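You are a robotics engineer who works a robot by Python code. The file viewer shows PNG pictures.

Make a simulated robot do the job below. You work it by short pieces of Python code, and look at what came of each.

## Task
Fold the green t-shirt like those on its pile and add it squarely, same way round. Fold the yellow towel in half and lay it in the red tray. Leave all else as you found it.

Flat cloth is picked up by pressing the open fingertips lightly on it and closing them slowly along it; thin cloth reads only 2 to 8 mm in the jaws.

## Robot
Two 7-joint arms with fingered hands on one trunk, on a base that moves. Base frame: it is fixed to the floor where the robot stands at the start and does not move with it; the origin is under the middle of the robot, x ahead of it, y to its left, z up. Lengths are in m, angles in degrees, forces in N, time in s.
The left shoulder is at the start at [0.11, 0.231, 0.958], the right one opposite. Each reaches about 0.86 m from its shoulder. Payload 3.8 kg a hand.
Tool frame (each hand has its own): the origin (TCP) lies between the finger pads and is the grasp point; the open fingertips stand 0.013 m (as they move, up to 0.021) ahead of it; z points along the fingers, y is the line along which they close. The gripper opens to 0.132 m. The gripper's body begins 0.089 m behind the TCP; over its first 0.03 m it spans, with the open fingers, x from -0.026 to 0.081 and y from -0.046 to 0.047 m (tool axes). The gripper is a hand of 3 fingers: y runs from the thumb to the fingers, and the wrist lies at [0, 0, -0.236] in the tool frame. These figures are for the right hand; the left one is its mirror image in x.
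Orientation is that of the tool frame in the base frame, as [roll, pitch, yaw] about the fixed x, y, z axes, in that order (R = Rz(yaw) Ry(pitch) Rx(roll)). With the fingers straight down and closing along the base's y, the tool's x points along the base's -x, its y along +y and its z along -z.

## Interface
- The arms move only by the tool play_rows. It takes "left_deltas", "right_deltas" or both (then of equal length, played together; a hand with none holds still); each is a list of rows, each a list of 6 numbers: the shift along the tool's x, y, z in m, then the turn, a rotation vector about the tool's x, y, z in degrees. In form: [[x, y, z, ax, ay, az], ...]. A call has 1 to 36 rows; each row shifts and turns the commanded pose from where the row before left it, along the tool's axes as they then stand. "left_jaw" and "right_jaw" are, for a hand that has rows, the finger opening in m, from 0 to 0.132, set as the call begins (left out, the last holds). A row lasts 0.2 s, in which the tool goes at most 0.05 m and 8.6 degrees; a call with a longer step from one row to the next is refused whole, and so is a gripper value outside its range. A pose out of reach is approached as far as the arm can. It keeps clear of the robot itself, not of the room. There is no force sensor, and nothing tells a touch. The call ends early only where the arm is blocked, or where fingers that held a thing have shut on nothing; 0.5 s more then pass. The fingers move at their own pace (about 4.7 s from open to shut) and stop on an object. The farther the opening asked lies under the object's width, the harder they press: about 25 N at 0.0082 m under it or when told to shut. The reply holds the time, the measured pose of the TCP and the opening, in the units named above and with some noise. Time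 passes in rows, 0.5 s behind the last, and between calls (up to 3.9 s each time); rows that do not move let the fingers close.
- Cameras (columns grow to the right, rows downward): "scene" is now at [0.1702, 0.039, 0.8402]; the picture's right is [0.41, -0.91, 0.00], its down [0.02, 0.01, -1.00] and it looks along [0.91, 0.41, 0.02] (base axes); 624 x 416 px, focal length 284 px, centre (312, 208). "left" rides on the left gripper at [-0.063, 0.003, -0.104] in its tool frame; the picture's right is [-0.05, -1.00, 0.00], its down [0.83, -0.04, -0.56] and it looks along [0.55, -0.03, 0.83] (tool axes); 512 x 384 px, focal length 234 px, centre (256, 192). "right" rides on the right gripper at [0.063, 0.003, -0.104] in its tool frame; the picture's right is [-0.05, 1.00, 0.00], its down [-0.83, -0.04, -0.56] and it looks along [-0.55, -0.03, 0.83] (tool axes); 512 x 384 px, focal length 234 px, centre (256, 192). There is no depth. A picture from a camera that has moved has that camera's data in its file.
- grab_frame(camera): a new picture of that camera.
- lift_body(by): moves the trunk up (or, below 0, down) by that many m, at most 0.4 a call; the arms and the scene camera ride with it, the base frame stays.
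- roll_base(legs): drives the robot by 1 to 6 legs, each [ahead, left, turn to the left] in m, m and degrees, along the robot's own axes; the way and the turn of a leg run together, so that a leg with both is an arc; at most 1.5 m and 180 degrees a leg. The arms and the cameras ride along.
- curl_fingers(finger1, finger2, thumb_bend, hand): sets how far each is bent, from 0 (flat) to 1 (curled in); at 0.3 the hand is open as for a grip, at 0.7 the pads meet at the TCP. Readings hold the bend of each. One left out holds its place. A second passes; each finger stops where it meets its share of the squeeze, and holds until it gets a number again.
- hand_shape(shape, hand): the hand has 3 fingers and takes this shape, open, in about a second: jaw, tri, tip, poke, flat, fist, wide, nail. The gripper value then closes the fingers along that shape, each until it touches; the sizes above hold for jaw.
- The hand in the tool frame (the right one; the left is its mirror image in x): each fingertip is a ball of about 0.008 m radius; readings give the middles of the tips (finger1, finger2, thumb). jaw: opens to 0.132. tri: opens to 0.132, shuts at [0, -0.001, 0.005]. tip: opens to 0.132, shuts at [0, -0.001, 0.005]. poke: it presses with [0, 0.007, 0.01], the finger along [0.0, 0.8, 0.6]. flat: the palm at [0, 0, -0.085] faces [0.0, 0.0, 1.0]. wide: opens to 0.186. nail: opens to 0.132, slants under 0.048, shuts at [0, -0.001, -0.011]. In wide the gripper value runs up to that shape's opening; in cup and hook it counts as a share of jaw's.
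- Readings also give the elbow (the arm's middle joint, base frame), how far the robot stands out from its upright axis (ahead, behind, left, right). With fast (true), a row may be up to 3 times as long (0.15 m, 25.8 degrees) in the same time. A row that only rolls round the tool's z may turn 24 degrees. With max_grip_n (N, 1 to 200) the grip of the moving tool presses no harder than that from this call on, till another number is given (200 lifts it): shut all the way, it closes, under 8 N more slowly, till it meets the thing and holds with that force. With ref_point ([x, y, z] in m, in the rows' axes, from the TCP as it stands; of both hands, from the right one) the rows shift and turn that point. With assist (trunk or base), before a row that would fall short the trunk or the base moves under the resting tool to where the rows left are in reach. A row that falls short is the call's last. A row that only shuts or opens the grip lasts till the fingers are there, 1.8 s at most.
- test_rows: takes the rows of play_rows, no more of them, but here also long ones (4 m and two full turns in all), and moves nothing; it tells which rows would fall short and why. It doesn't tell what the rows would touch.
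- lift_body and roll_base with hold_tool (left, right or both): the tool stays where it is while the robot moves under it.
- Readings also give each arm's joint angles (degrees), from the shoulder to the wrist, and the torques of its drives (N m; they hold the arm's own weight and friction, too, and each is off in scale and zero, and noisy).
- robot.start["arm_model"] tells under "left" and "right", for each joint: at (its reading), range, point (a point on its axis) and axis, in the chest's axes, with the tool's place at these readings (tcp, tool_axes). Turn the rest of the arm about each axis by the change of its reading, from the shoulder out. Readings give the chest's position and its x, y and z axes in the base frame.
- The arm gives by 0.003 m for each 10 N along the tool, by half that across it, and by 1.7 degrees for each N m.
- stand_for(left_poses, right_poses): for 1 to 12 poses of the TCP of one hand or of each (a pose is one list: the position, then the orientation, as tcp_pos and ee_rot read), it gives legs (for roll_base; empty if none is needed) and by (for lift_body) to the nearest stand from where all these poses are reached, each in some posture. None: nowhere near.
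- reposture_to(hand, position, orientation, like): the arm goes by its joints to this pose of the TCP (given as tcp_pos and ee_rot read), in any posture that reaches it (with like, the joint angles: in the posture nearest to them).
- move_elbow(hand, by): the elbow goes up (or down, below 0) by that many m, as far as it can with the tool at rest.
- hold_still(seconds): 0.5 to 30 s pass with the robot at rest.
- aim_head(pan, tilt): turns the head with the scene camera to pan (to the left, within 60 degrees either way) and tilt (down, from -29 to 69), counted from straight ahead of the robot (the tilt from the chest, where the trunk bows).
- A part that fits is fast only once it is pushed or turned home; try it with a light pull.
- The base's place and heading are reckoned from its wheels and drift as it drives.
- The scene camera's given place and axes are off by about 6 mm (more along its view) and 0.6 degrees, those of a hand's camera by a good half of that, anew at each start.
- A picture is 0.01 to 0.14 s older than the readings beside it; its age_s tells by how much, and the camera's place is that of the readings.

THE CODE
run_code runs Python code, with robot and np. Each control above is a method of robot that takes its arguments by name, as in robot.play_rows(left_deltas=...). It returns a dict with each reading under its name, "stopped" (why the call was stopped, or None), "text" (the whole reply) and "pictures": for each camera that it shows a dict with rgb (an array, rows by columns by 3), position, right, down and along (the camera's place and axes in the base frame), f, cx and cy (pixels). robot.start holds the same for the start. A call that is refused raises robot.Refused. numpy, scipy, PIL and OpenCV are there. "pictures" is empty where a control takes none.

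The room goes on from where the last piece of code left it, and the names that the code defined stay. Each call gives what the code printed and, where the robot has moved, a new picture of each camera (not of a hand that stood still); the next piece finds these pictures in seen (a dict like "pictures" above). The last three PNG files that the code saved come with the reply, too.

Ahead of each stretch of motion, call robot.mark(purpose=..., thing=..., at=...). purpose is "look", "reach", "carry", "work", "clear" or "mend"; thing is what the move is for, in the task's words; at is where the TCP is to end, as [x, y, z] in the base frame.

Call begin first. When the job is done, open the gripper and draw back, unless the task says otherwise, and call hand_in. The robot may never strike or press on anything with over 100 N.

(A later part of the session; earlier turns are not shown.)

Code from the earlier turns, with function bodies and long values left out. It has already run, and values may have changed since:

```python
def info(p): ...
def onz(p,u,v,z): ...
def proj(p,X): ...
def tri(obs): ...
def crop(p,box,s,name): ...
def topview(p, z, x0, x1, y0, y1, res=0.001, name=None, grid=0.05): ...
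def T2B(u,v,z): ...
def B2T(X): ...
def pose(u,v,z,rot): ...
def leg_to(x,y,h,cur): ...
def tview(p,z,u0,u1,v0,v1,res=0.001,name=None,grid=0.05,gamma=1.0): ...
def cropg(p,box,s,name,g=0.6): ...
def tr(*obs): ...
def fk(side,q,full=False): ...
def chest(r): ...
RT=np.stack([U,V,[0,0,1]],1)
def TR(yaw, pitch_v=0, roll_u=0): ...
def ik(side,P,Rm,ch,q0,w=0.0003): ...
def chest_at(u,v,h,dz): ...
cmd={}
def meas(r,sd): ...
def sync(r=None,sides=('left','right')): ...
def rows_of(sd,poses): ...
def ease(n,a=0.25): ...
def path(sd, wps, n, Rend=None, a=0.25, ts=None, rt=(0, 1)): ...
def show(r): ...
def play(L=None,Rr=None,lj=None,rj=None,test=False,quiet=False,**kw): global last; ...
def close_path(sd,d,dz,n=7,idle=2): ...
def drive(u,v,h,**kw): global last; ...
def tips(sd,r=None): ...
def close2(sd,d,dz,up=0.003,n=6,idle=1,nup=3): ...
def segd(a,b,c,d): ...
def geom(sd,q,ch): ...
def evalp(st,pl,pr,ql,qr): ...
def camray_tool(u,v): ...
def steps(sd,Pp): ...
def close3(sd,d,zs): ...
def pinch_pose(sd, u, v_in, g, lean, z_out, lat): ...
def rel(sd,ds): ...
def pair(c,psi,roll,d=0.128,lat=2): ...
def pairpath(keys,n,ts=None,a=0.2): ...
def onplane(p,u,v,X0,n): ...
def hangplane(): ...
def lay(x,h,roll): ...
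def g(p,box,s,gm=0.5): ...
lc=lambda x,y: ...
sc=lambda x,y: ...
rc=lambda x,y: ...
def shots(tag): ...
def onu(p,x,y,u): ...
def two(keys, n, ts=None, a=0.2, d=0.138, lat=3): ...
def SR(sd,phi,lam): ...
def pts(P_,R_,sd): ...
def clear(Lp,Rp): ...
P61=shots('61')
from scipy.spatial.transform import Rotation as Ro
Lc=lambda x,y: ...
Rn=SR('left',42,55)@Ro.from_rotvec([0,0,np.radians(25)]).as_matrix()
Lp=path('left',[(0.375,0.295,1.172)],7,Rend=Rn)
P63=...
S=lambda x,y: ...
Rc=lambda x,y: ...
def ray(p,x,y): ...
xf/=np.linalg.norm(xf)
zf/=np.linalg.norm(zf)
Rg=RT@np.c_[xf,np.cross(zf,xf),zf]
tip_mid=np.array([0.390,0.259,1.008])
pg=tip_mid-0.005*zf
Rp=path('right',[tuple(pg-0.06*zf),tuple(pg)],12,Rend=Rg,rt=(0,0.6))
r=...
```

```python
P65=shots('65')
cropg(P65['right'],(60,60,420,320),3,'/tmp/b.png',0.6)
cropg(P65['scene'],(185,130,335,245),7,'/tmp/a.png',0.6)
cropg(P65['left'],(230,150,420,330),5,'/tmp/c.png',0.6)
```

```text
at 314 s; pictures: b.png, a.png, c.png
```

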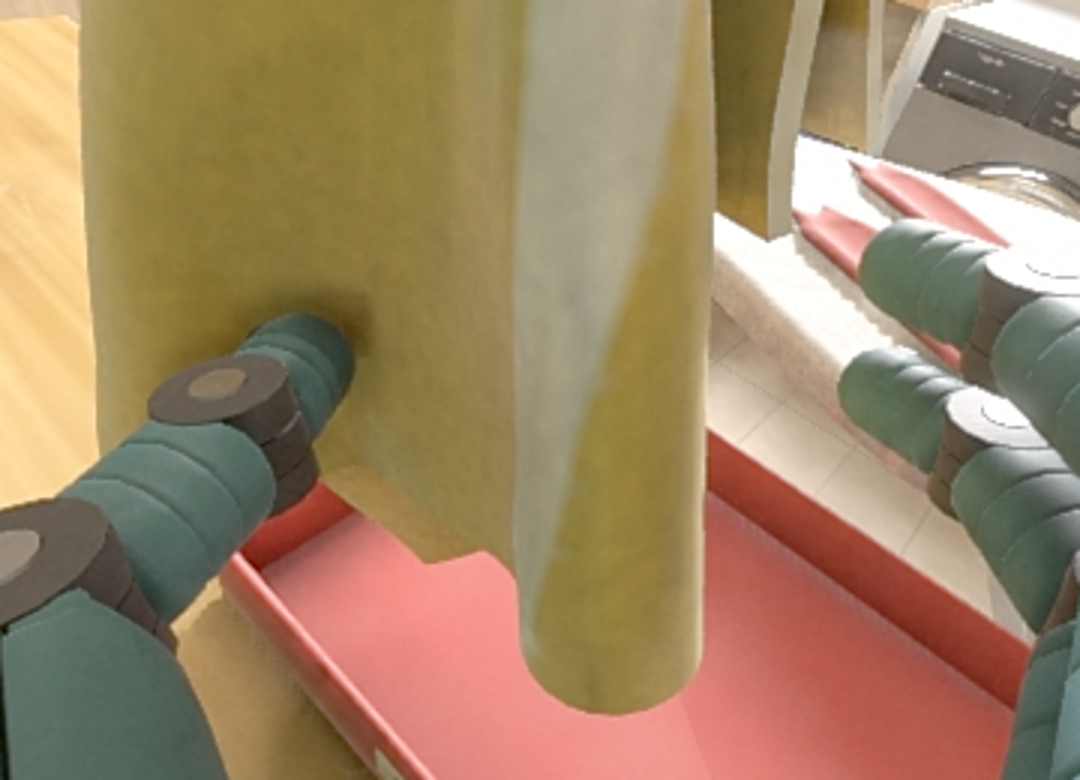

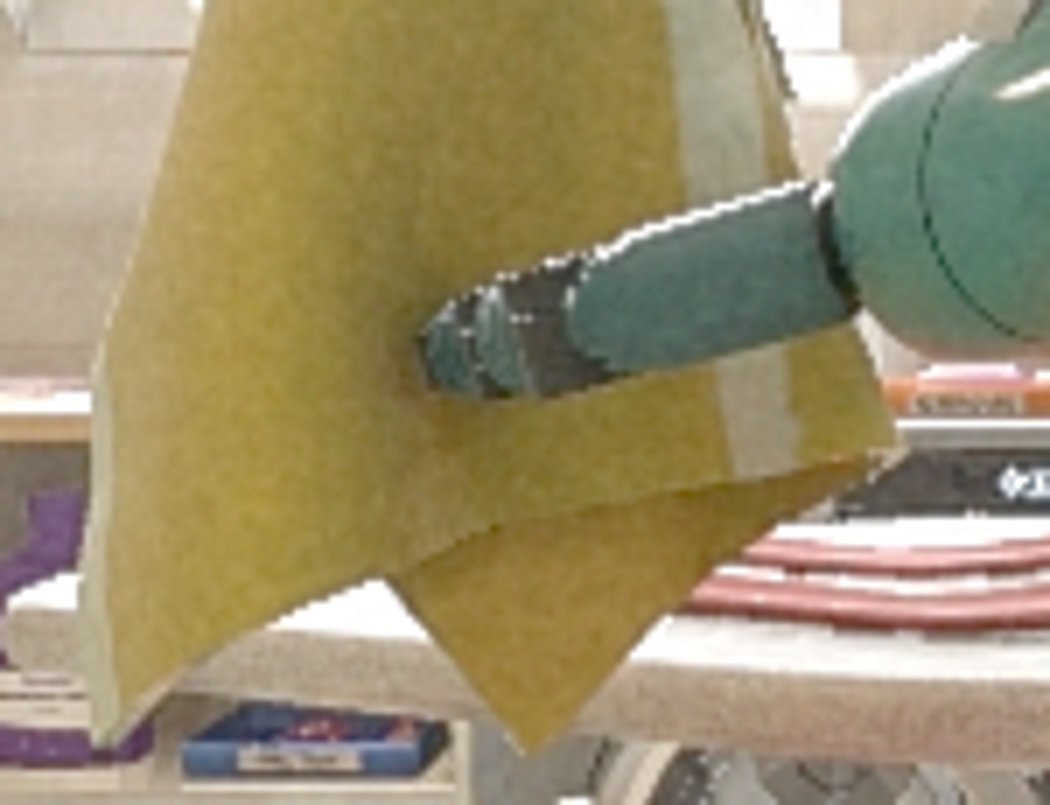

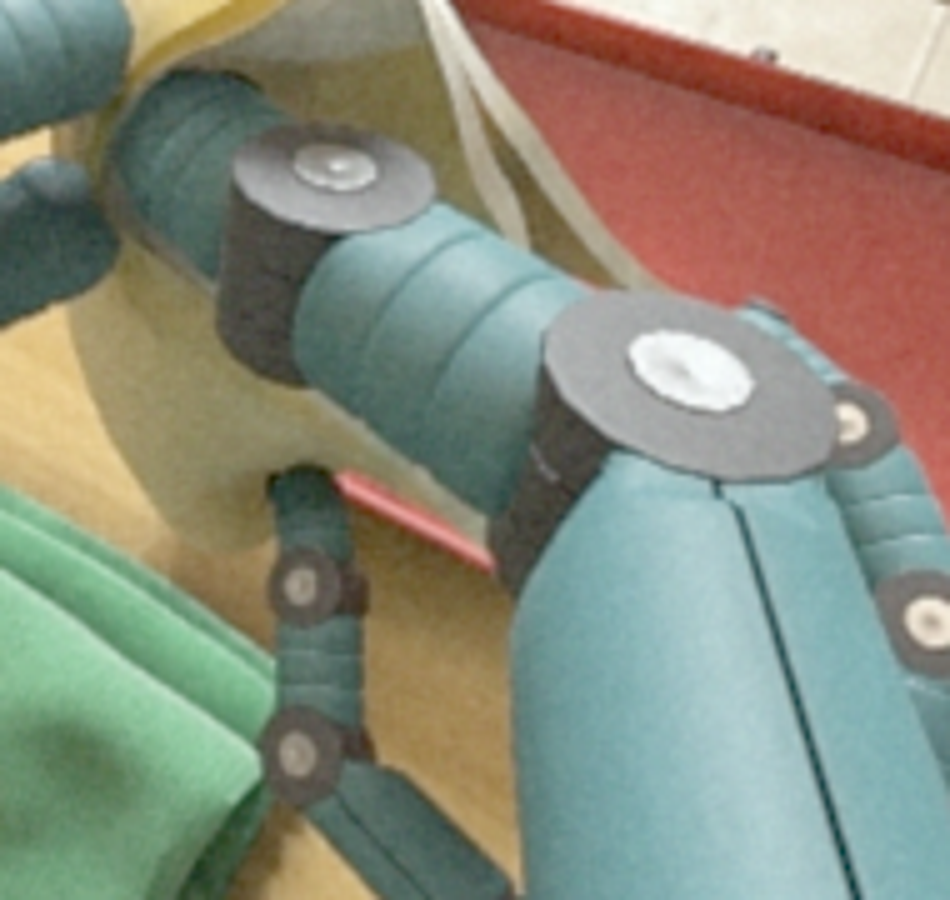

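```python
S=lambda x,y:(P65['scene'],185+x/7,130+y/7)
Rc=lambda x,y:(P65['right'],60+x/3,60+y/3)
Pc,Rcm=cmd['right']
tool=lambda X:(Rcm.T@(T2B(*X)-Pc))
for k,obs in {'mid end':[S(735,478),Rc(517,585)],'stripe R':[S(795,470),Rc(526,665)],'mid up':[S(685,180),Rc(518,200)],'strR up':[S(765,165),Rc(650,200)],'nose':[S(905,445),Rc(650,705)],'far corner':[S(530,755),Rc(430,562)],'edge':[S(520,520),Rc(430,510)]}.items():
    x,e=tr(*obs); print(k,x.round(3),tool(x).round(3),np.round(e,1).tolist())
def ontool(o,xt):
    a,b=ray(*o); A=tool(a); B=tool(a+b)-A
    return (A+B*(xt-A[0])/B[0]).round(3)
for k,pt in {'e1':(370,465),'e2':(430,510),'e3':(485,550),'mid':(517,585),'strR':(526,665),'n1':(560,700),'n2':(610,715),'n3':(660,705),'n4':(700,665)}.items():
    print(k,[ontool(Rc(*pt),xt).tolist() for xt in (-0.035,-0.045)])
```

```text
mid end [-0.179  0.177  0.949] [-0.067 -0.309 -0.479] [[-58.6, -141.9], [334.6, -395.9]]
stripe R [-0.181  0.166  0.938] [-0.081 -0.304 -0.486] [[-87.8, -159.7], [327.7, -439.9]]
mid up [-0.074  0.257  0.998] [-0.001 -0.291 -0.356] [[181.8, -47.0], [435.4, -222.4]]
strR up [0.054 0.282 0.98 ] [-0.014 -0.234 -0.238] [[-234.5, 148.1], [862.4, -488.9]]
nose [-0.146  0.146  0.924] [-0.1   -0.27  -0.469] [[-178.2, -226.2], [283.2, -500.1]]
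far corner [-0.095  0.277  0.82 ] [-0.166 -0.36  -0.333] [[313.6, -999.4], [1595.7, -1508.6]]
edge [-0.152  0.238  0.921] [-0.079 -0.343 -0.417] [[84.9, -237.3], [516.3, -453.7]]
e1 [[-0.035, -0.049, 0.017], [-0.045, -0.054, 0.029]]
e2 [[-0.035, -0.032, 0.001], [-0.045, -0.036, 0.012]]
e3 [[-0.035, -0.02, -0.01], [-0.045, -0.022, -0.001]]
mid [[-0.035, -0.013, -0.019], [-0.045, -0.015, -0.01]]
strR [[-0.035, -0.01, -0.035], [-0.045, -0.011, -0.028]]
n1 [[-0.035, -0.004, -0.042], [-0.045, -0.005, -0.035]]
n2 [[-0.035, 0.003, -0.044], [-0.045, 0.003, -0.038]]
n3 [[-0.035, 0.011, -0.043], [-0.045, 0.011, -0.037]]
n4 [[-0.035, 0.017, -0.037], [-0.045, 0.019, -0.029]]
at 314 s; pictures: none, as the robot has not moved
```

```python
Pc,Rcm=cmd['right']
g0,g1=0.083,0.058
th0=Pc+Rcm@np.array([0,-(g0/2+0.009),0.004])
Rp=[]
n=6
for i in range(1,n+1):
    f=min(1,i/5); g=g0+(g1-g0)*f
    R_=Rcm@Ro.from_rotvec([np.radians(-19*f),0,0]).as_matrix()
    Rp.append((th0-R_@np.array([0,-(g/2+0.009),0.004]),R_))
r=play(None,Rp,test=True)
if 'every row' in r['text']:
    r=play(None,Rp,rj=g1)
    print(tips('right'))
    P66=shots('66')
    cropg(P66['right'],(60,60,420,320),3,'/tmp/b.png',0.6)
    cropg(P66['scene'],(185,130,335,245),7,'/tmp/a.png',0.6)
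```

```text
every row is in reach
right fingertips at the last pose, as now bent (base frame): [[0.958, 0.203, 1.031], [0.958, 0.196, 1.008], [0.939, 0.295, 0.993]]
t 315.7 stopped None base [0.3717, 0.3066, -9.8] chest [0.399, 0.3025, 1.1174]
left T [0.3754 0.2949 1.1725] err mm [ 0.4 -0.1  0.5] rot err [-0.1  0.1 -0.1] gap 0.0 tips [[-0.0123, 0.0057, 0.0053], [0.0122, 0.0059, 0.0053], [0.0, -0.0092, 0.0041]] 
   q [155.4, 33.0, -109.2, 84.3, -92.2, 96.6, -2.7] tq [14.97, 5.84, 3.92, -3.84, -0.77, 0.3, 0.09]
right T [0.3669 0.2605 1.0065] err mm [ 0.2  0.  -0.6] rot err [0.1 0.3 0. ] gap 0.057 tips [[0.012, 0.0375, 0.0066], [-0.0119, 0.0369, 0.0061], [-0.0001, -0.0374, 0.0043]] 
   q [65.6, 29.0, -49.4, 120.8, -18.0, -71.4, 136.9] tq [11.88, 2.4, 5.24, 3.4, -0.62, 0.42, -0.15]
[[0.3857 0.232  1.0272]
 [0.3854 0.2259 1.0041]
 [0.3582 0.2957 0.9964]]
at 316 s; pictures: scene, right, b.png, a.png
```

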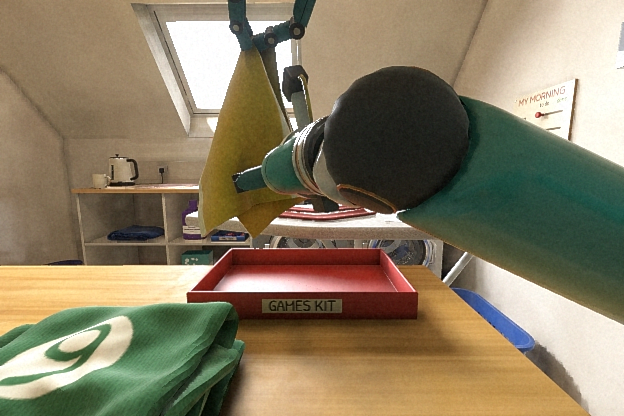

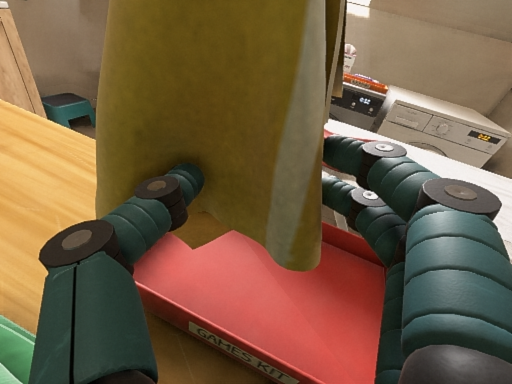

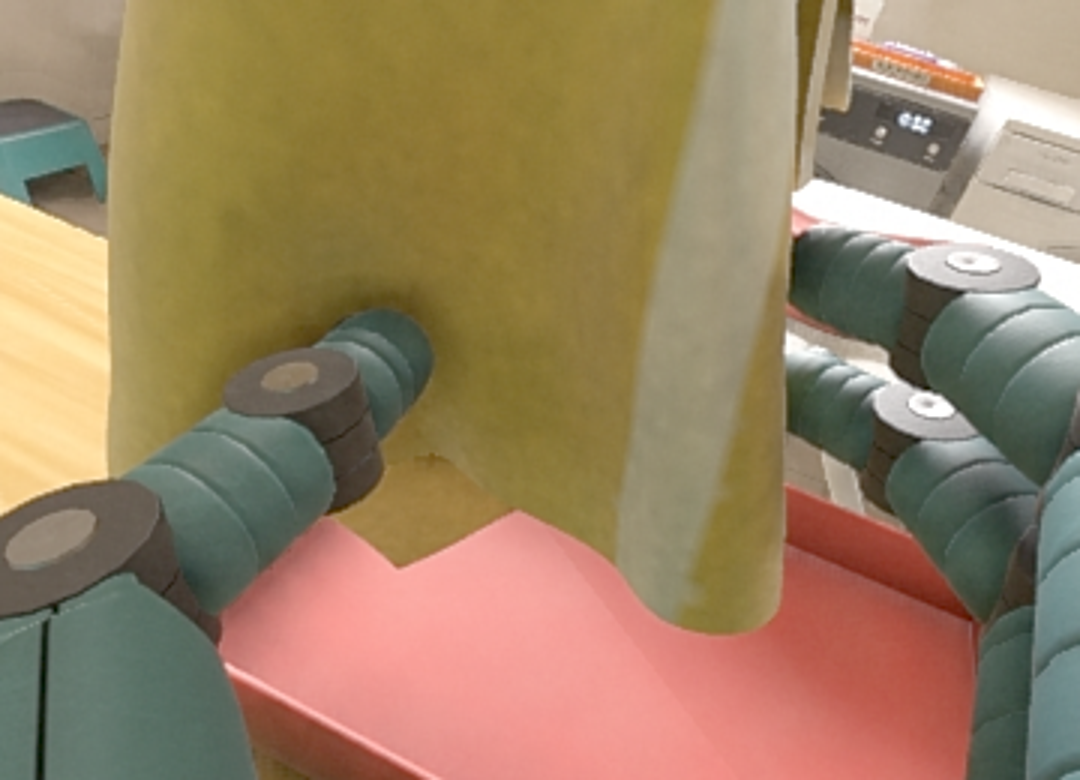

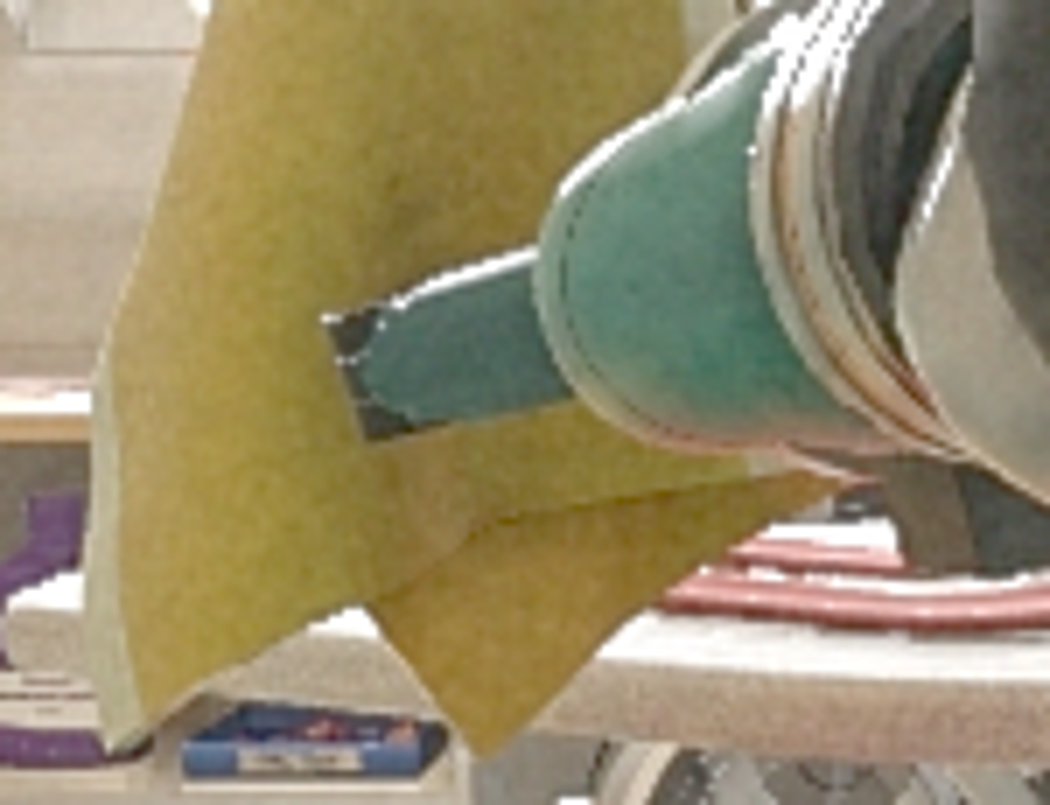

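```python
r=play(None,rel('right',[(0,0,0)]*6),rj=0.02)
P67=shots('67')
cropg(P67['right'],(60,60,420,320),3,'/tmp/b.png',0.6)
cropg(P67['scene'],(185,130,335,245),7,'/tmp/a.png',0.6)
```

```text
t 319.1 stopped None base [0.3717, 0.3066, -9.8] chest [0.399, 0.3026, 1.1173]
left T [0.3753 0.2951 1.1724] err mm [0.3 0.1 0.4] rot err [-0.1  0.1 -0. ] gap 0.0 tips [[-0.0123, 0.0057, 0.0053], [0.0122, 0.0059, 0.0053], [0.0, -0.0092, 0.0041]] 
   q [155.4, 33.0, -109.2, 84.3, -92.2, 96.6, -2.7] tq [14.95, 5.24, 3.74, -3.87, -0.78, 0.34, 0.11]
right T [0.3669 0.2608 1.0065] err mm [ 0.2  0.3 -0.6] rot err [0.1 0.3 0. ] gap 0.0116 tips [[0.0121, 0.0128, 0.0051], [-0.012, 0.0114, 0.0051], [0.0, -0.0129, 0.0028]] 
   q [65.6, 29.1, -49.3, 120.8, -17.9, -71.4, 136.9] tq [11.52, 2.77, 5.11, 3.35, -0.7, 0.41, -0.08]
at 319 s; pictures: scene, right, b.png, a.png
```

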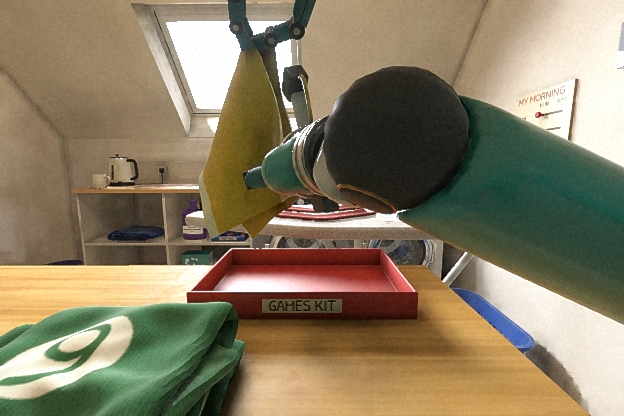

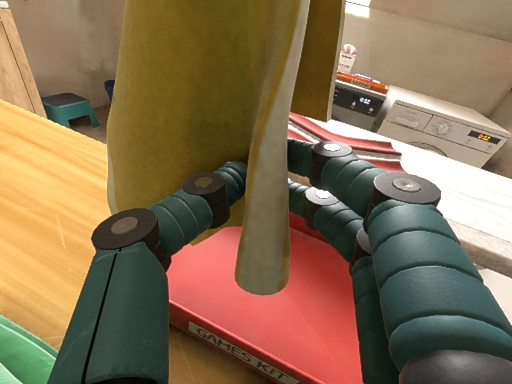

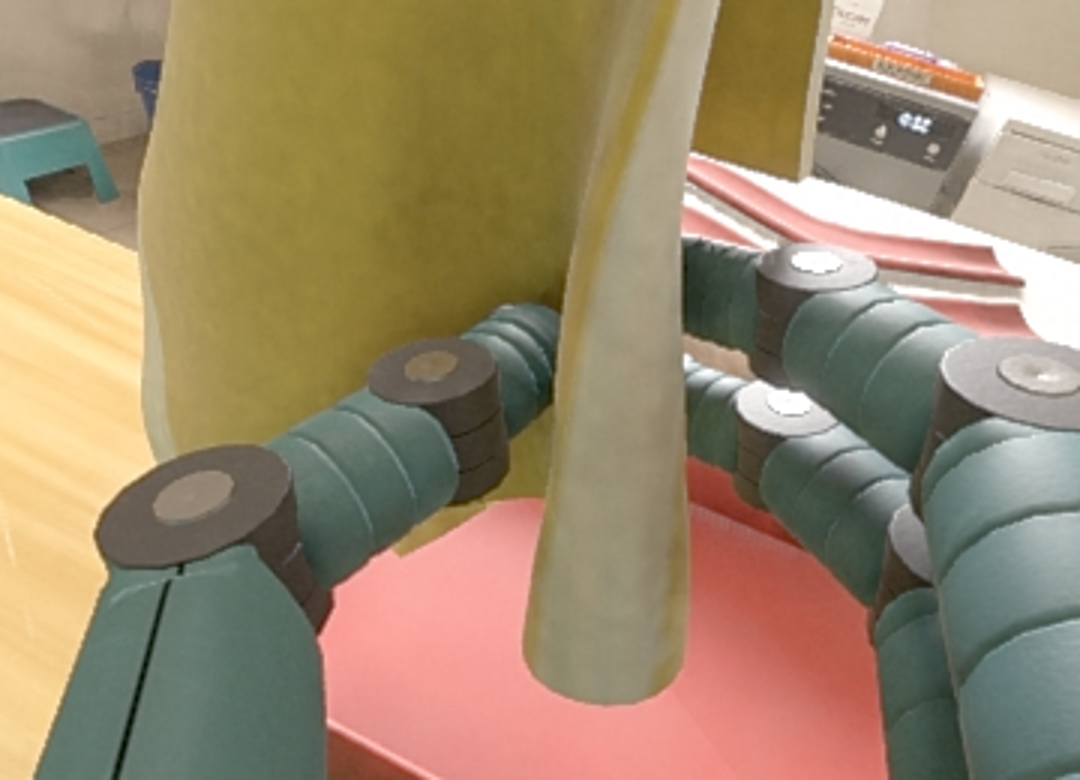

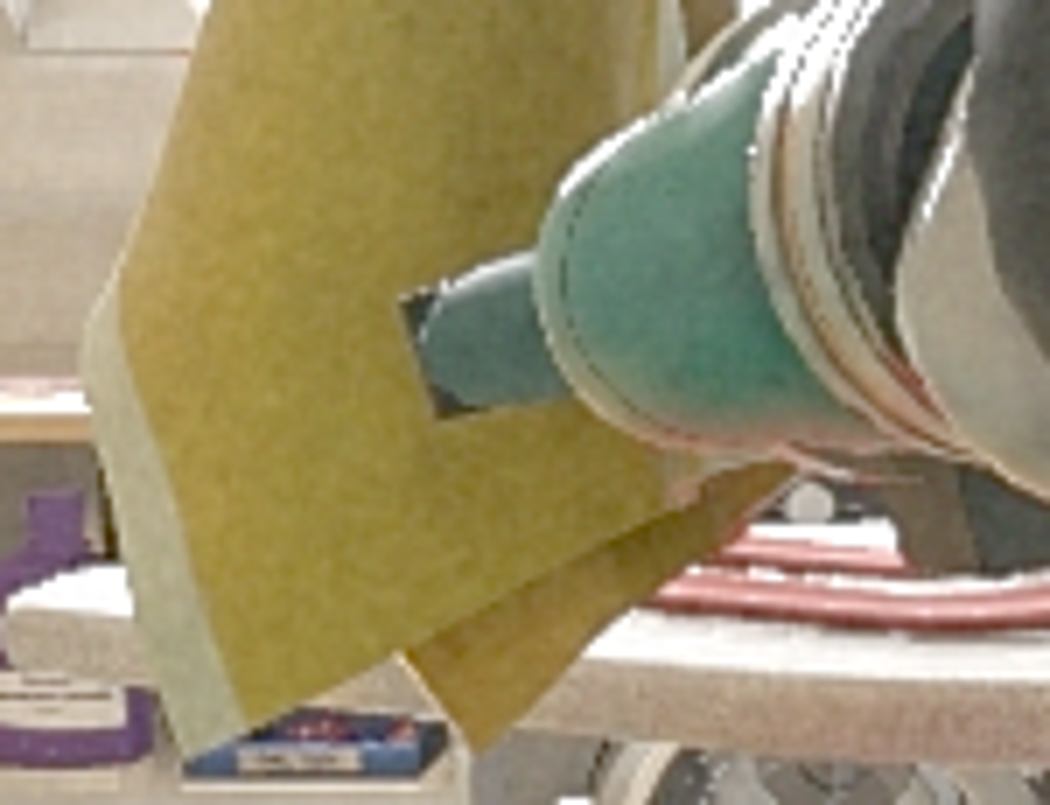

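```python
Pc,Rcm=cmd['right']
c0=Pc+Rcm@np.array([0,0,0.005])
Rp=[]
for f in [0.15,0.4,0.7,0.9,1.0]:
    R_=Rcm@Ro.from_rotvec([np.radians(26*f),0,0]).as_matrix()
    Rp.append((c0-R_@np.array([0,0,0.005]),R_))
r=play(None,Rp)
P68=shots('68')
cropg(P68['right'],(60,60,420,320),3,'/tmp/b.png',0.6)
cropg(P68['scene'],(185,130,335,245),7,'/tmp/a.png',0.6)
```

```text
t 321.8 stopped None base [0.3716, 0.3066, -9.8] chest [0.3991, 0.3026, 1.1172]
left T [0.3754 0.2951 1.1724] err mm [0.4 0.1 0.4] rot err [-0.1  0.1 -0. ] gap 0.0 tips [[-0.0123, 0.0057, 0.0053], [0.0122, 0.0059, 0.0053], [0.0, -0.0092, 0.0041]] 
   q [155.4, 33.0, -109.2, 84.3, -92.2, 96.6, -2.7] tq [14.84, 5.14, 3.96, -3.97, -0.78, 0.35, 0.07]
right T [0.3679 0.2587 1.007 ] err mm [ 0.   0.1 -0.6] rot err [ 0.1 -0.   0.2] gap 0.0101 tips [[0.0121, 0.0128, 0.0051], [-0.012, 0.0114, 0.0051], [-0.0001, -0.0137, 0.0028]] 
   q [70.6, 48.8, -47.9, 119.1, 17.1, -39.5, 130.3] tq [11.76, 5.83, 6.3, 2.19, -0.33, 0.6, -0.13]
at 322 s; pictures: scene, right, b.png, a.png
```

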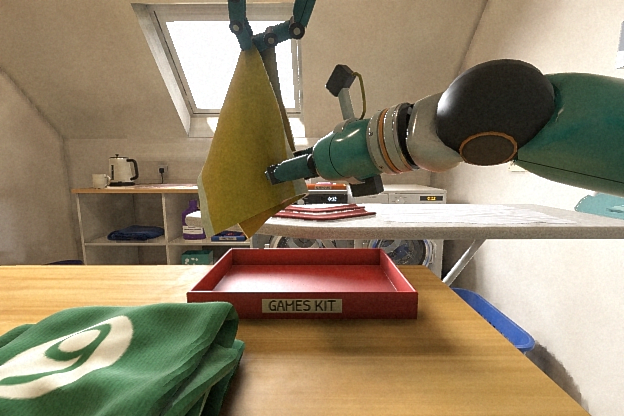

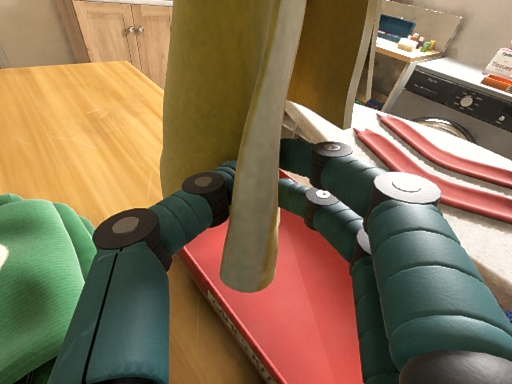

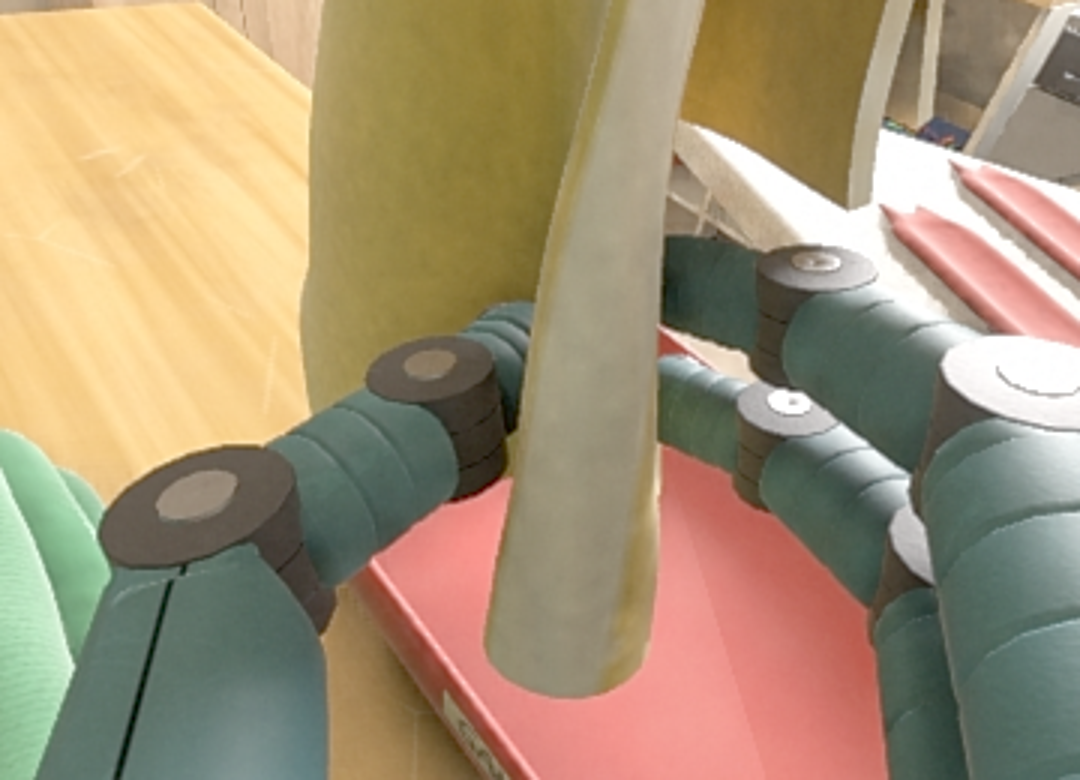

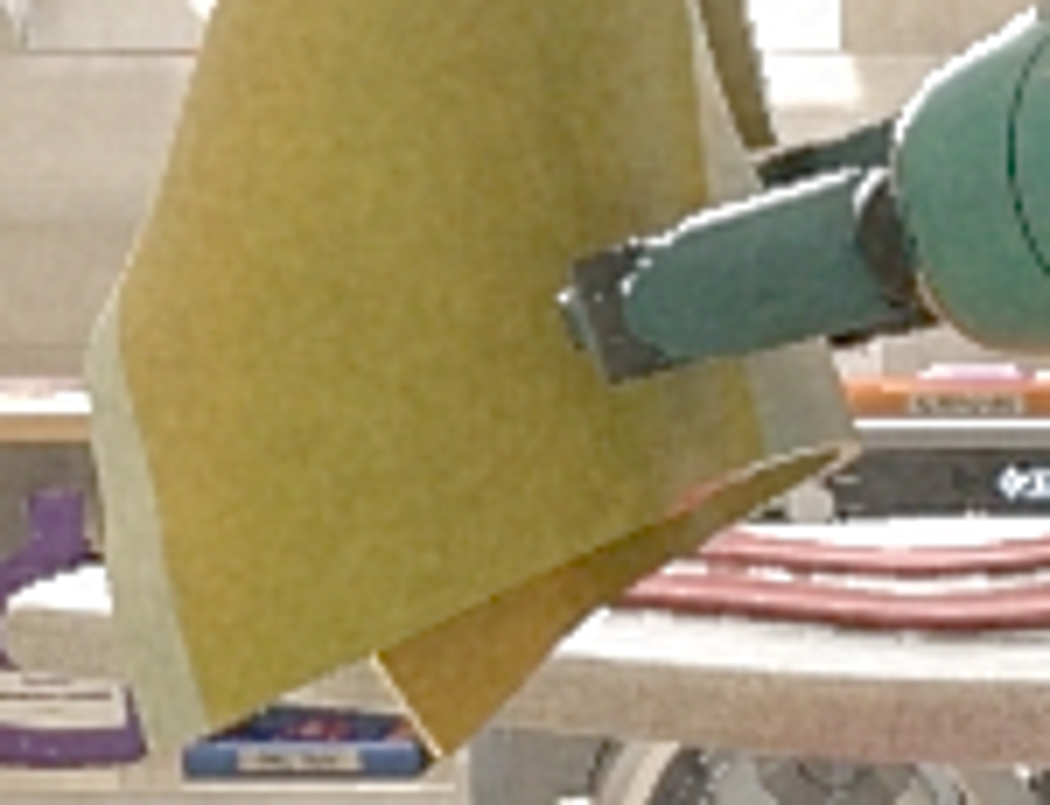

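```python
r=play(None,rel('right',[(0,0,0)]*3),rj=0.0)
cropg(P63['left'],(256,0,512,340),3,'/tmp/c.png',1.0)
cropg(P61['scene'],(170,190,450,330),4,'/tmp/a.png',1.0)
```

```text
t 323.4 stopped None base [0.3717, 0.3066, -9.8] chest [0.3991, 0.3026, 1.1172]
left T [0.3753 0.2951 1.1724] err mm [0.3 0.1 0.4] rot err [-0.1  0.1 -0. ] gap 0.0 tips [[-0.0123, 0.0057, 0.0053], [0.0122, 0.0059, 0.0053], [0.0, -0.0092, 0.0041]] 
   q [155.4, 33.0, -109.2, 84.3, -92.2, 96.6, -2.7] tq [15.03, 5.32, 4.03, -3.95, -0.82, 0.33, 0.14]
right T [0.3679 0.2587 1.007 ] err mm [ 0.   0.1 -0.6] rot err [ 0.1 -0.   0.2] gap 0.0084 tips [[0.0117, 0.0096, 0.003], [-0.0118, 0.0083, 0.004], [-0.0006, -0.0091, 0.0019]] 
   q [70.6, 48.8, -47.9, 119.1, 17.0, -39.6, 130.4] tq [12.11, 5.43, 6.35, 2.06, -0.34, 0.5, -0.08]
at 323 s; pictures: scene, c.png, a.png
```

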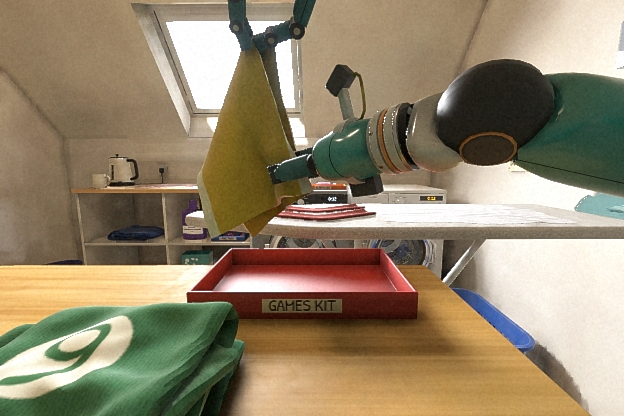

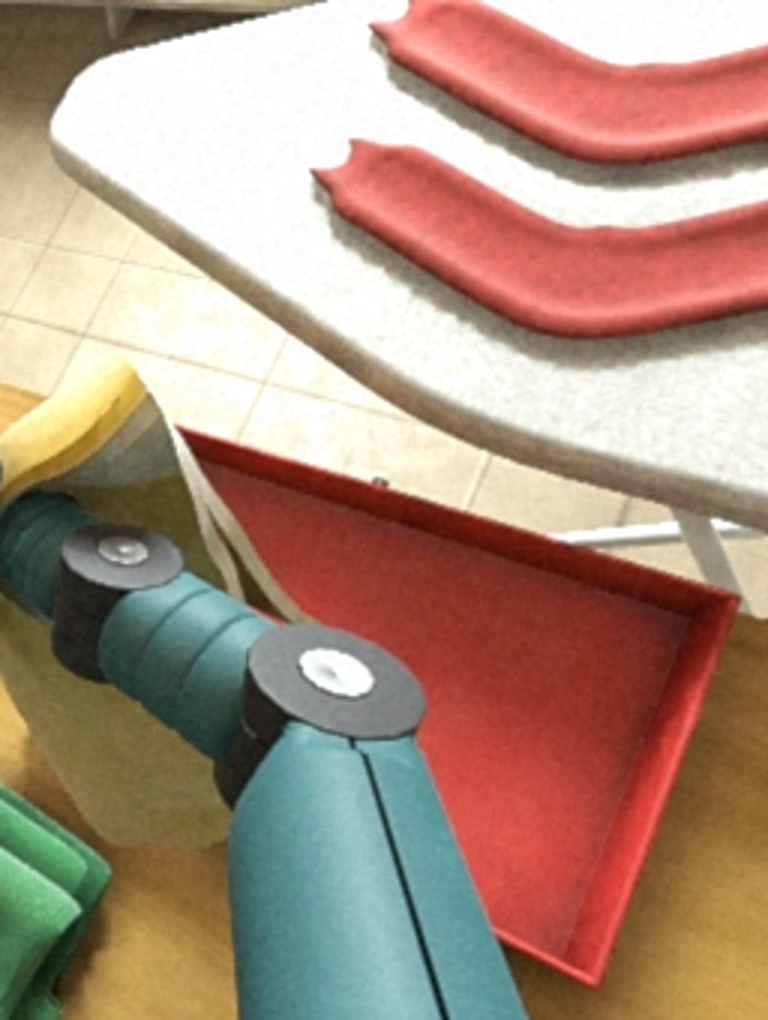

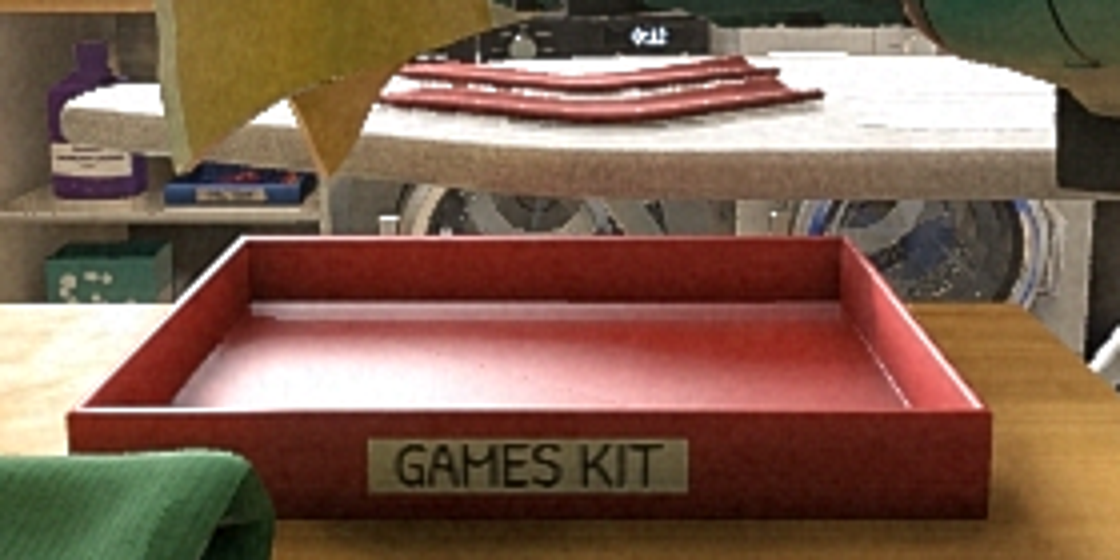

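```python
def tr2(*obs):
    A=np.zeros((3,3)); b=np.zeros(3)
    for o in obs:
        a,d=ray(*o); d=d/np.linalg.norm(d); M=np.eye(3)-np.outer(d,d); A+=M; b+=M@a
    x=np.linalg.solve(A,b)
    return x.round(3),[round(float(np.linalg.norm(np.cross(x-ray(*o)[0],ray(*o)[1]/np.linalg.norm(ray(*o)[1])))),4) for o in obs]
S=lambda x,y:(P61['scene'],170+x/4,190+y/4)
Lc=lambda x,y:(P63['left'],256+x/3,y/3)
for k,obs in {'far right rim':[S(845,237),Lc(738,597)],'far right floor':[S(840,302),Lc(692,615)],'near right rim':[S(990,410),Lc(598,988)],'board nose':[S(62,112),Lc(52,135)],'hanger bend':[S(580,118),Lc(570,333)]}.items():
    print(k,tr2(*obs))
for k,o in {'far left rim':S(243,237),'near left rim':S(70,412)}.items():
    a,b=ray(*o); print(k,(a+b*(0.845-a[2])/b[2]).round(3))
for pt in [(400,400),(600,470),(760,510)]:
    a,b=ray(*Lc(*pt)); print('board edge',(a+b*(0.88-a[2])/b[2]).round(3))
```

```text
far right rim (array([0.565, 0.078, 0.844]), [0.0022, 0.0022])
far right floor (array([0.564, 0.079, 0.809]), [0.002, 0.002])
near right rim (array([0.36 , 0.078, 0.843]), [0.0015, 0.0015])
board nose (array([0.758, 0.568, 0.874]), [0.0021, 0.0021])
hanger bend (array([0.656, 0.204, 0.891]), [0.0124, 0.0124])
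far left rim [0.559 0.391 0.845]
near left rim [0.353 0.391 0.845]
board edge [0.603 0.255 0.88 ]
board edge [0.592 0.155 0.88 ]
board edge [0.593 0.092 0.88 ]
at 323 s; pictures: none, as the robot has not moved
```

```python
from scipy.spatial.transform import Slerp
l0=B2T(cmd['left'][0]); r0=B2T(cmd['right'][0])
l1=np.array([0.515,0.3185,1.04]); w0=r0-l0; w1=np.array([0.0,-0.162,-0.023])
sL=Slerp([0,1],Ro.from_matrix([cmd['left'][1],TR(-90,-28,-3)])); sR=Slerp([0,1],Ro.from_matrix([cmd['right'][1],TR(90,-28,-2)]))
n=20; Lp=[];Rp=[]
ang=np.arccos(w0@w1/np.linalg.norm(w0)/np.linalg.norm(w1))
sm=lambda x:(lambda y:y*y*(3-2*y))(np.clip(x,0,1))
for i in range(1,n+1):
    t=i/n; f=sm(t/0.85); g=sm(t); h=sm((t-0.1)/0.9)
    w=(np.sin((1-f)*ang)*w0/np.linalg.norm(w0)+np.sin(f*ang)*w1/np.linalg.norm(w1))/np.sin(ang)
    w*=np.linalg.norm(w0)+(np.linalg.norm(w1)-np.linalg.norm(w0))*min(1,f*3)
    l=l0+(l1-l0)*np.array([g,f,h])
    Lp.append((T2B(*l),sL(f).as_matrix())); Rp.append((T2B(*(l+w)),sR(f).as_matrix()))
for a,b in list(zip(Lp,Rp))[::2]: print(B2T(a[0]).round(3),B2T(b[0]).round(3))
print(clear(Lp,Rp))
r=play(Lp,Rp,test=True)
if 'every row' in r['text'] and min(clear(Lp,Rp))>0.02:
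    robot.mark(purpose='carry',thing='yellow towel: to the red tray',at=list(map(float,T2B(0.515,0.237,1.03))))
    r=play(Lp,Rp)
```

```text
[0.376 0.295 1.172] [0.369 0.257 1.008]
[0.384 0.297 1.171] [0.377 0.245 1.012]
[0.397 0.3   1.162] [0.391 0.225 1.015]
[0.414 0.304 1.147] [0.409 0.203 1.018]
[0.435 0.308 1.128] [0.431 0.182 1.023]
[0.455 0.312 1.106] [0.453 0.167 1.029]
[0.476 0.315 1.084] [0.474 0.159 1.034]
[0.493 0.318 1.065] [0.493 0.157 1.034]
[0.506 0.318 1.05 ] [0.506 0.157 1.027]
[0.514 0.318 1.041] [0.514 0.156 1.018]
[np.float64(0.074), np.float64(0.073), np.float64(0.07), np.float64(0.067), np.float64(0.064), np.float64(0.06), np.float64(0.055), np.float64(0.052), np.float64(0.048), np.float64(0.044), np.float64(0.041), np.float64(0.037), np.float64(0.034), np.float64(0.032), np.float64(0.03), np.float64(0.029), np.float64(0.029), np.float64(0.029), np.float64(0.029), np.float64(0.029)]
every row is in reach
left fingertips at the last pose, as now bent (base frame): [[1.1, 0.29, 1.033], [1.096, 0.267, 1.034], [1.11, 0.276, 1.041]]
right fingertips at the last pose, as now bent (base frame): [[1.084, 0.128, 1.017], [1.079, 0.105, 1.017], [1.065, 0.119, 1.01]]
t 330.1 stopped None base [0.3716, 0.3066, -9.8] chest [0.3987, 0.3026, 1.1184]
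left T [0.5157 0.3181 1.0399] err mm [ 0.7 -0.4 -0.1] rot err [-0.2 -0.2  0. ] gap 0.0 tips [[-0.0123, 0.0057, 0.0053], [0.0122, 0.0059, 0.0053], [0.0001, -0.0082, 0.0039]] 
   q [129.5, 42.7, -98.7, 60.3, -80.3, 64.6, 44.9] tq [18.68, 4.43, 5.06, -2.79, -0.42, -0.33, 0.14]
right T [0.5144 0.1562 1.0158] err mm [-0.6 -0.3 -1.2] rot err [ 0.2  0.2 -0. ] gap 0.0078 tips [[0.0111, 0.0078, 0.0021], [-0.0122, 0.0086, 0.0029], [-0.0002, -0.0079, 0.0016]] 
   q [119.4, 35.5, -78.6, 56.6, 78.6, -77.4, 49.4] tq [17.27, 6.49, 4.99, -1.1, -0.38, 0.17, -0.05]
at 330 s; pictures: scene, right, left
```

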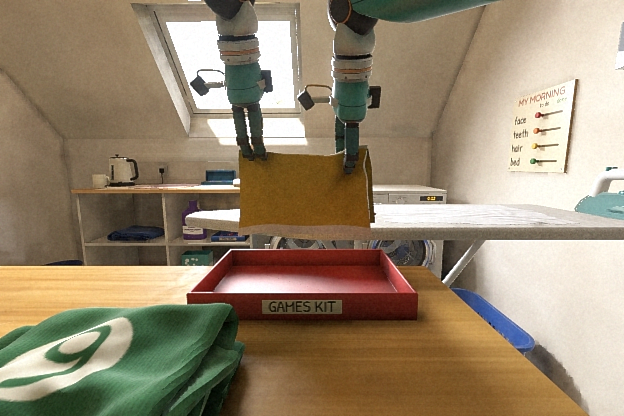

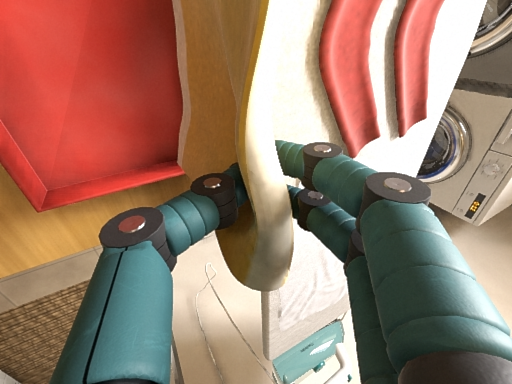

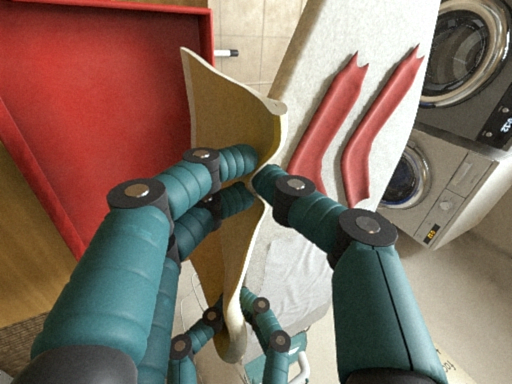

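```python
P69=shots('69')
cropg(P69['scene'],(215,125,405,275),6,'/tmp/a.png',0.6)
cropg(P69['left'],(150,20,320,384),3,'/tmp/c.png',0.7)
cropg(P69['right'],(140,0,330,300),3,'/tmp/b.png',0.7)
```

```text
at 333 s; pictures: a.png, c.png, b.png
```

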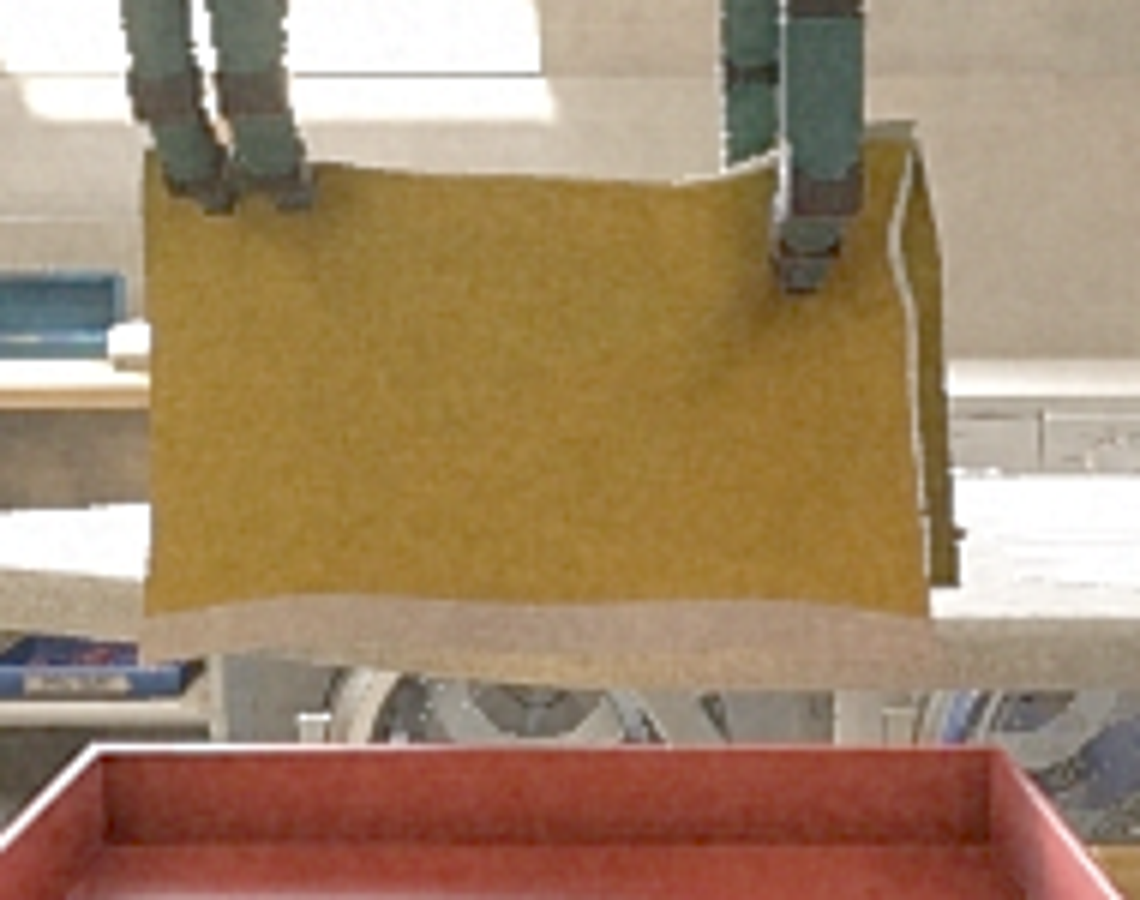

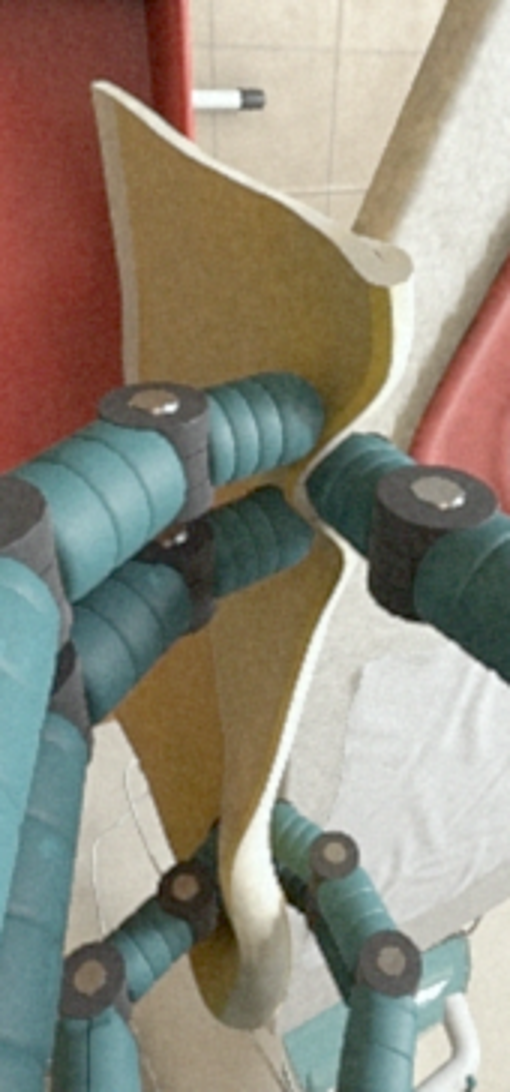

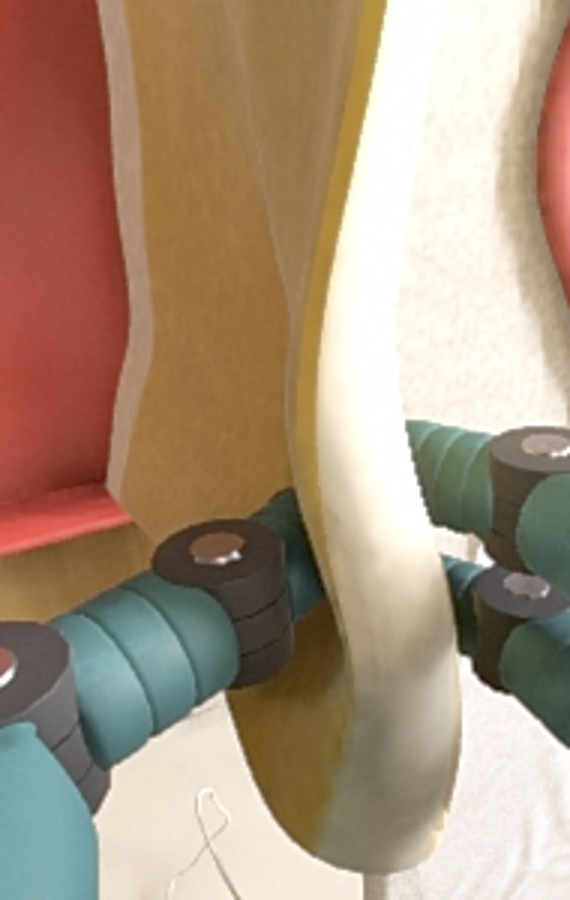

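```python
S=lambda x,y:(P69['scene'],215+x/6,125+y/6)
Lc=lambda x,y:(P69['left'],150+x/3,20+y/3)
Rc=lambda x,y:(P69['right'],140+x/3,y/3)
print('near-left',tr2(S(140,662),Lc(95,85)))
print('near-right',tr2(S(930,665),Rc(107,485)))
print('fold left',tr2(S(148,152),Lc(405,255)))
print('fold right',tr2(S(915,122),Rc(350,872)))
print('far-right',onu(P69['scene'],215+958/6,125+585/6,0.54))
print('edge mid',tr2(S(620,650),Rc(128,330)))
```

```text
near-left (array([0.52 , 0.363, 0.885]), [0.0012, 0.0012])
near-right (array([0.491, 0.119, 0.891]), [0.0008, 0.0008])
fold left (array([0.524, 0.357, 1.043]), [0.0007, 0.0007])
fold right (array([0.494, 0.127, 1.052]), [0.0015, 0.0015])
far-right [0.54   0.1008 0.9056]
edge mid (array([0.505, 0.189, 0.898]), [0.0233, 0.0233])
at 333 s; pictures: none, as the robot has not moved
```

```python
from scipy.interpolate import PchipInterpolator
def lay(keysL,keysR,rolls,ts,n,a=0.15):
    l0=B2T(cmd['left'][0]); r0=B2T(cmd['right'][0])
    K=np.c_[np.vstack([l0,keysL]),np.vstack([r0,keysR]),rolls]
    f=PchipInterpolator(np.r_[0,ts],K,axis=0)
    tt=np.linspace(0,1,2001); vel=np.minimum(1,np.minimum(tt/a,(1-tt)/a)+1e-3)
    S_=np.cumsum(vel); S_=(S_-S_[0])/(S_[-1]-S_[0])
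    L=[];Rr=[]
    for i in range(1,n+1):
        k=f(np.interp(i/n,tt,S_))
        L.append((T2B(*k[:3]),TR(-90,-k[6],-3))); Rr.append((T2B(*k[3:6]),TR(90,-k[6],-2)))
    return L,Rr
robot.mark(purpose='carry',thing='yellow towel: lay it in the red tray',at=list(map(float,T2B(0.47,0.237,0.91))))
Lp,Rp=lay([(0.535,0.3185,1.0),(0.537,0.3185,0.968),(0.507,0.3185,0.954),(0.465,0.3185,0.922)],
          [(0.545,0.156,0.976),(0.548,0.156,0.943),(0.52,0.156,0.931),(0.482,0.156,0.903)],[28,33,33,30,24],[0.3,0.55,0.75,1.0],18)
r=play(Lp,Rp,test=True)
if 'every row' in r['text']:
    r=play(Lp,Rp)
    P70=shots('70')
    cropg(P70['scene'],(175,160,435,330),4,'/tmp/a.png',0.6)
```

```text
every row is in reach
left fingertips at the last pose, as now bent (base frame): [[1.051, 0.298, 0.915], [1.046, 0.275, 0.916], [1.061, 0.285, 0.922]]
right fingertips at the last pose, as now bent (base frame): [[1.05, 0.134, 0.903], [1.046, 0.11, 0.903], [1.033, 0.124, 0.897]]
t 336.6 stopped None base [0.3717, 0.3066, -9.8] chest [0.3991, 0.3026, 1.1169]
left T [0.466  0.3186 0.9224] err mm [1.  0.1 0.4] rot err [ 0.1  0.  -0.2] gap 0.0 tips [[-0.0123, 0.0057, 0.0053], [0.0122, 0.0059, 0.0053], [0.0001, -0.0082, 0.0039]] 
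   q [124.3, 46.2, -104.9, 77.6, -86.4, 55.6, 58.7] tq [17.8, 4.27, 5.56, -2.66, -0.22, -0.06, 0.08]
right T [0.4813 0.156  0.9025] err mm [-0.7 -0.  -0.5] rot err [ 0.  -0.3 -0.2] gap 0.0077 tips [[0.0111, 0.0078, 0.0021], [-0.0122, 0.0086, 0.0029], [0.0, -0.0088, 0.002]] 
   q [111.3, 37.4, -83.1, 67.8, 75.4, -71.8, 59.2] tq [16.99, 5.91, 5.65, -1.36, -0.26, 0.03, -0.16]
at 337 s; pictures: scene, right, left, a.png
```

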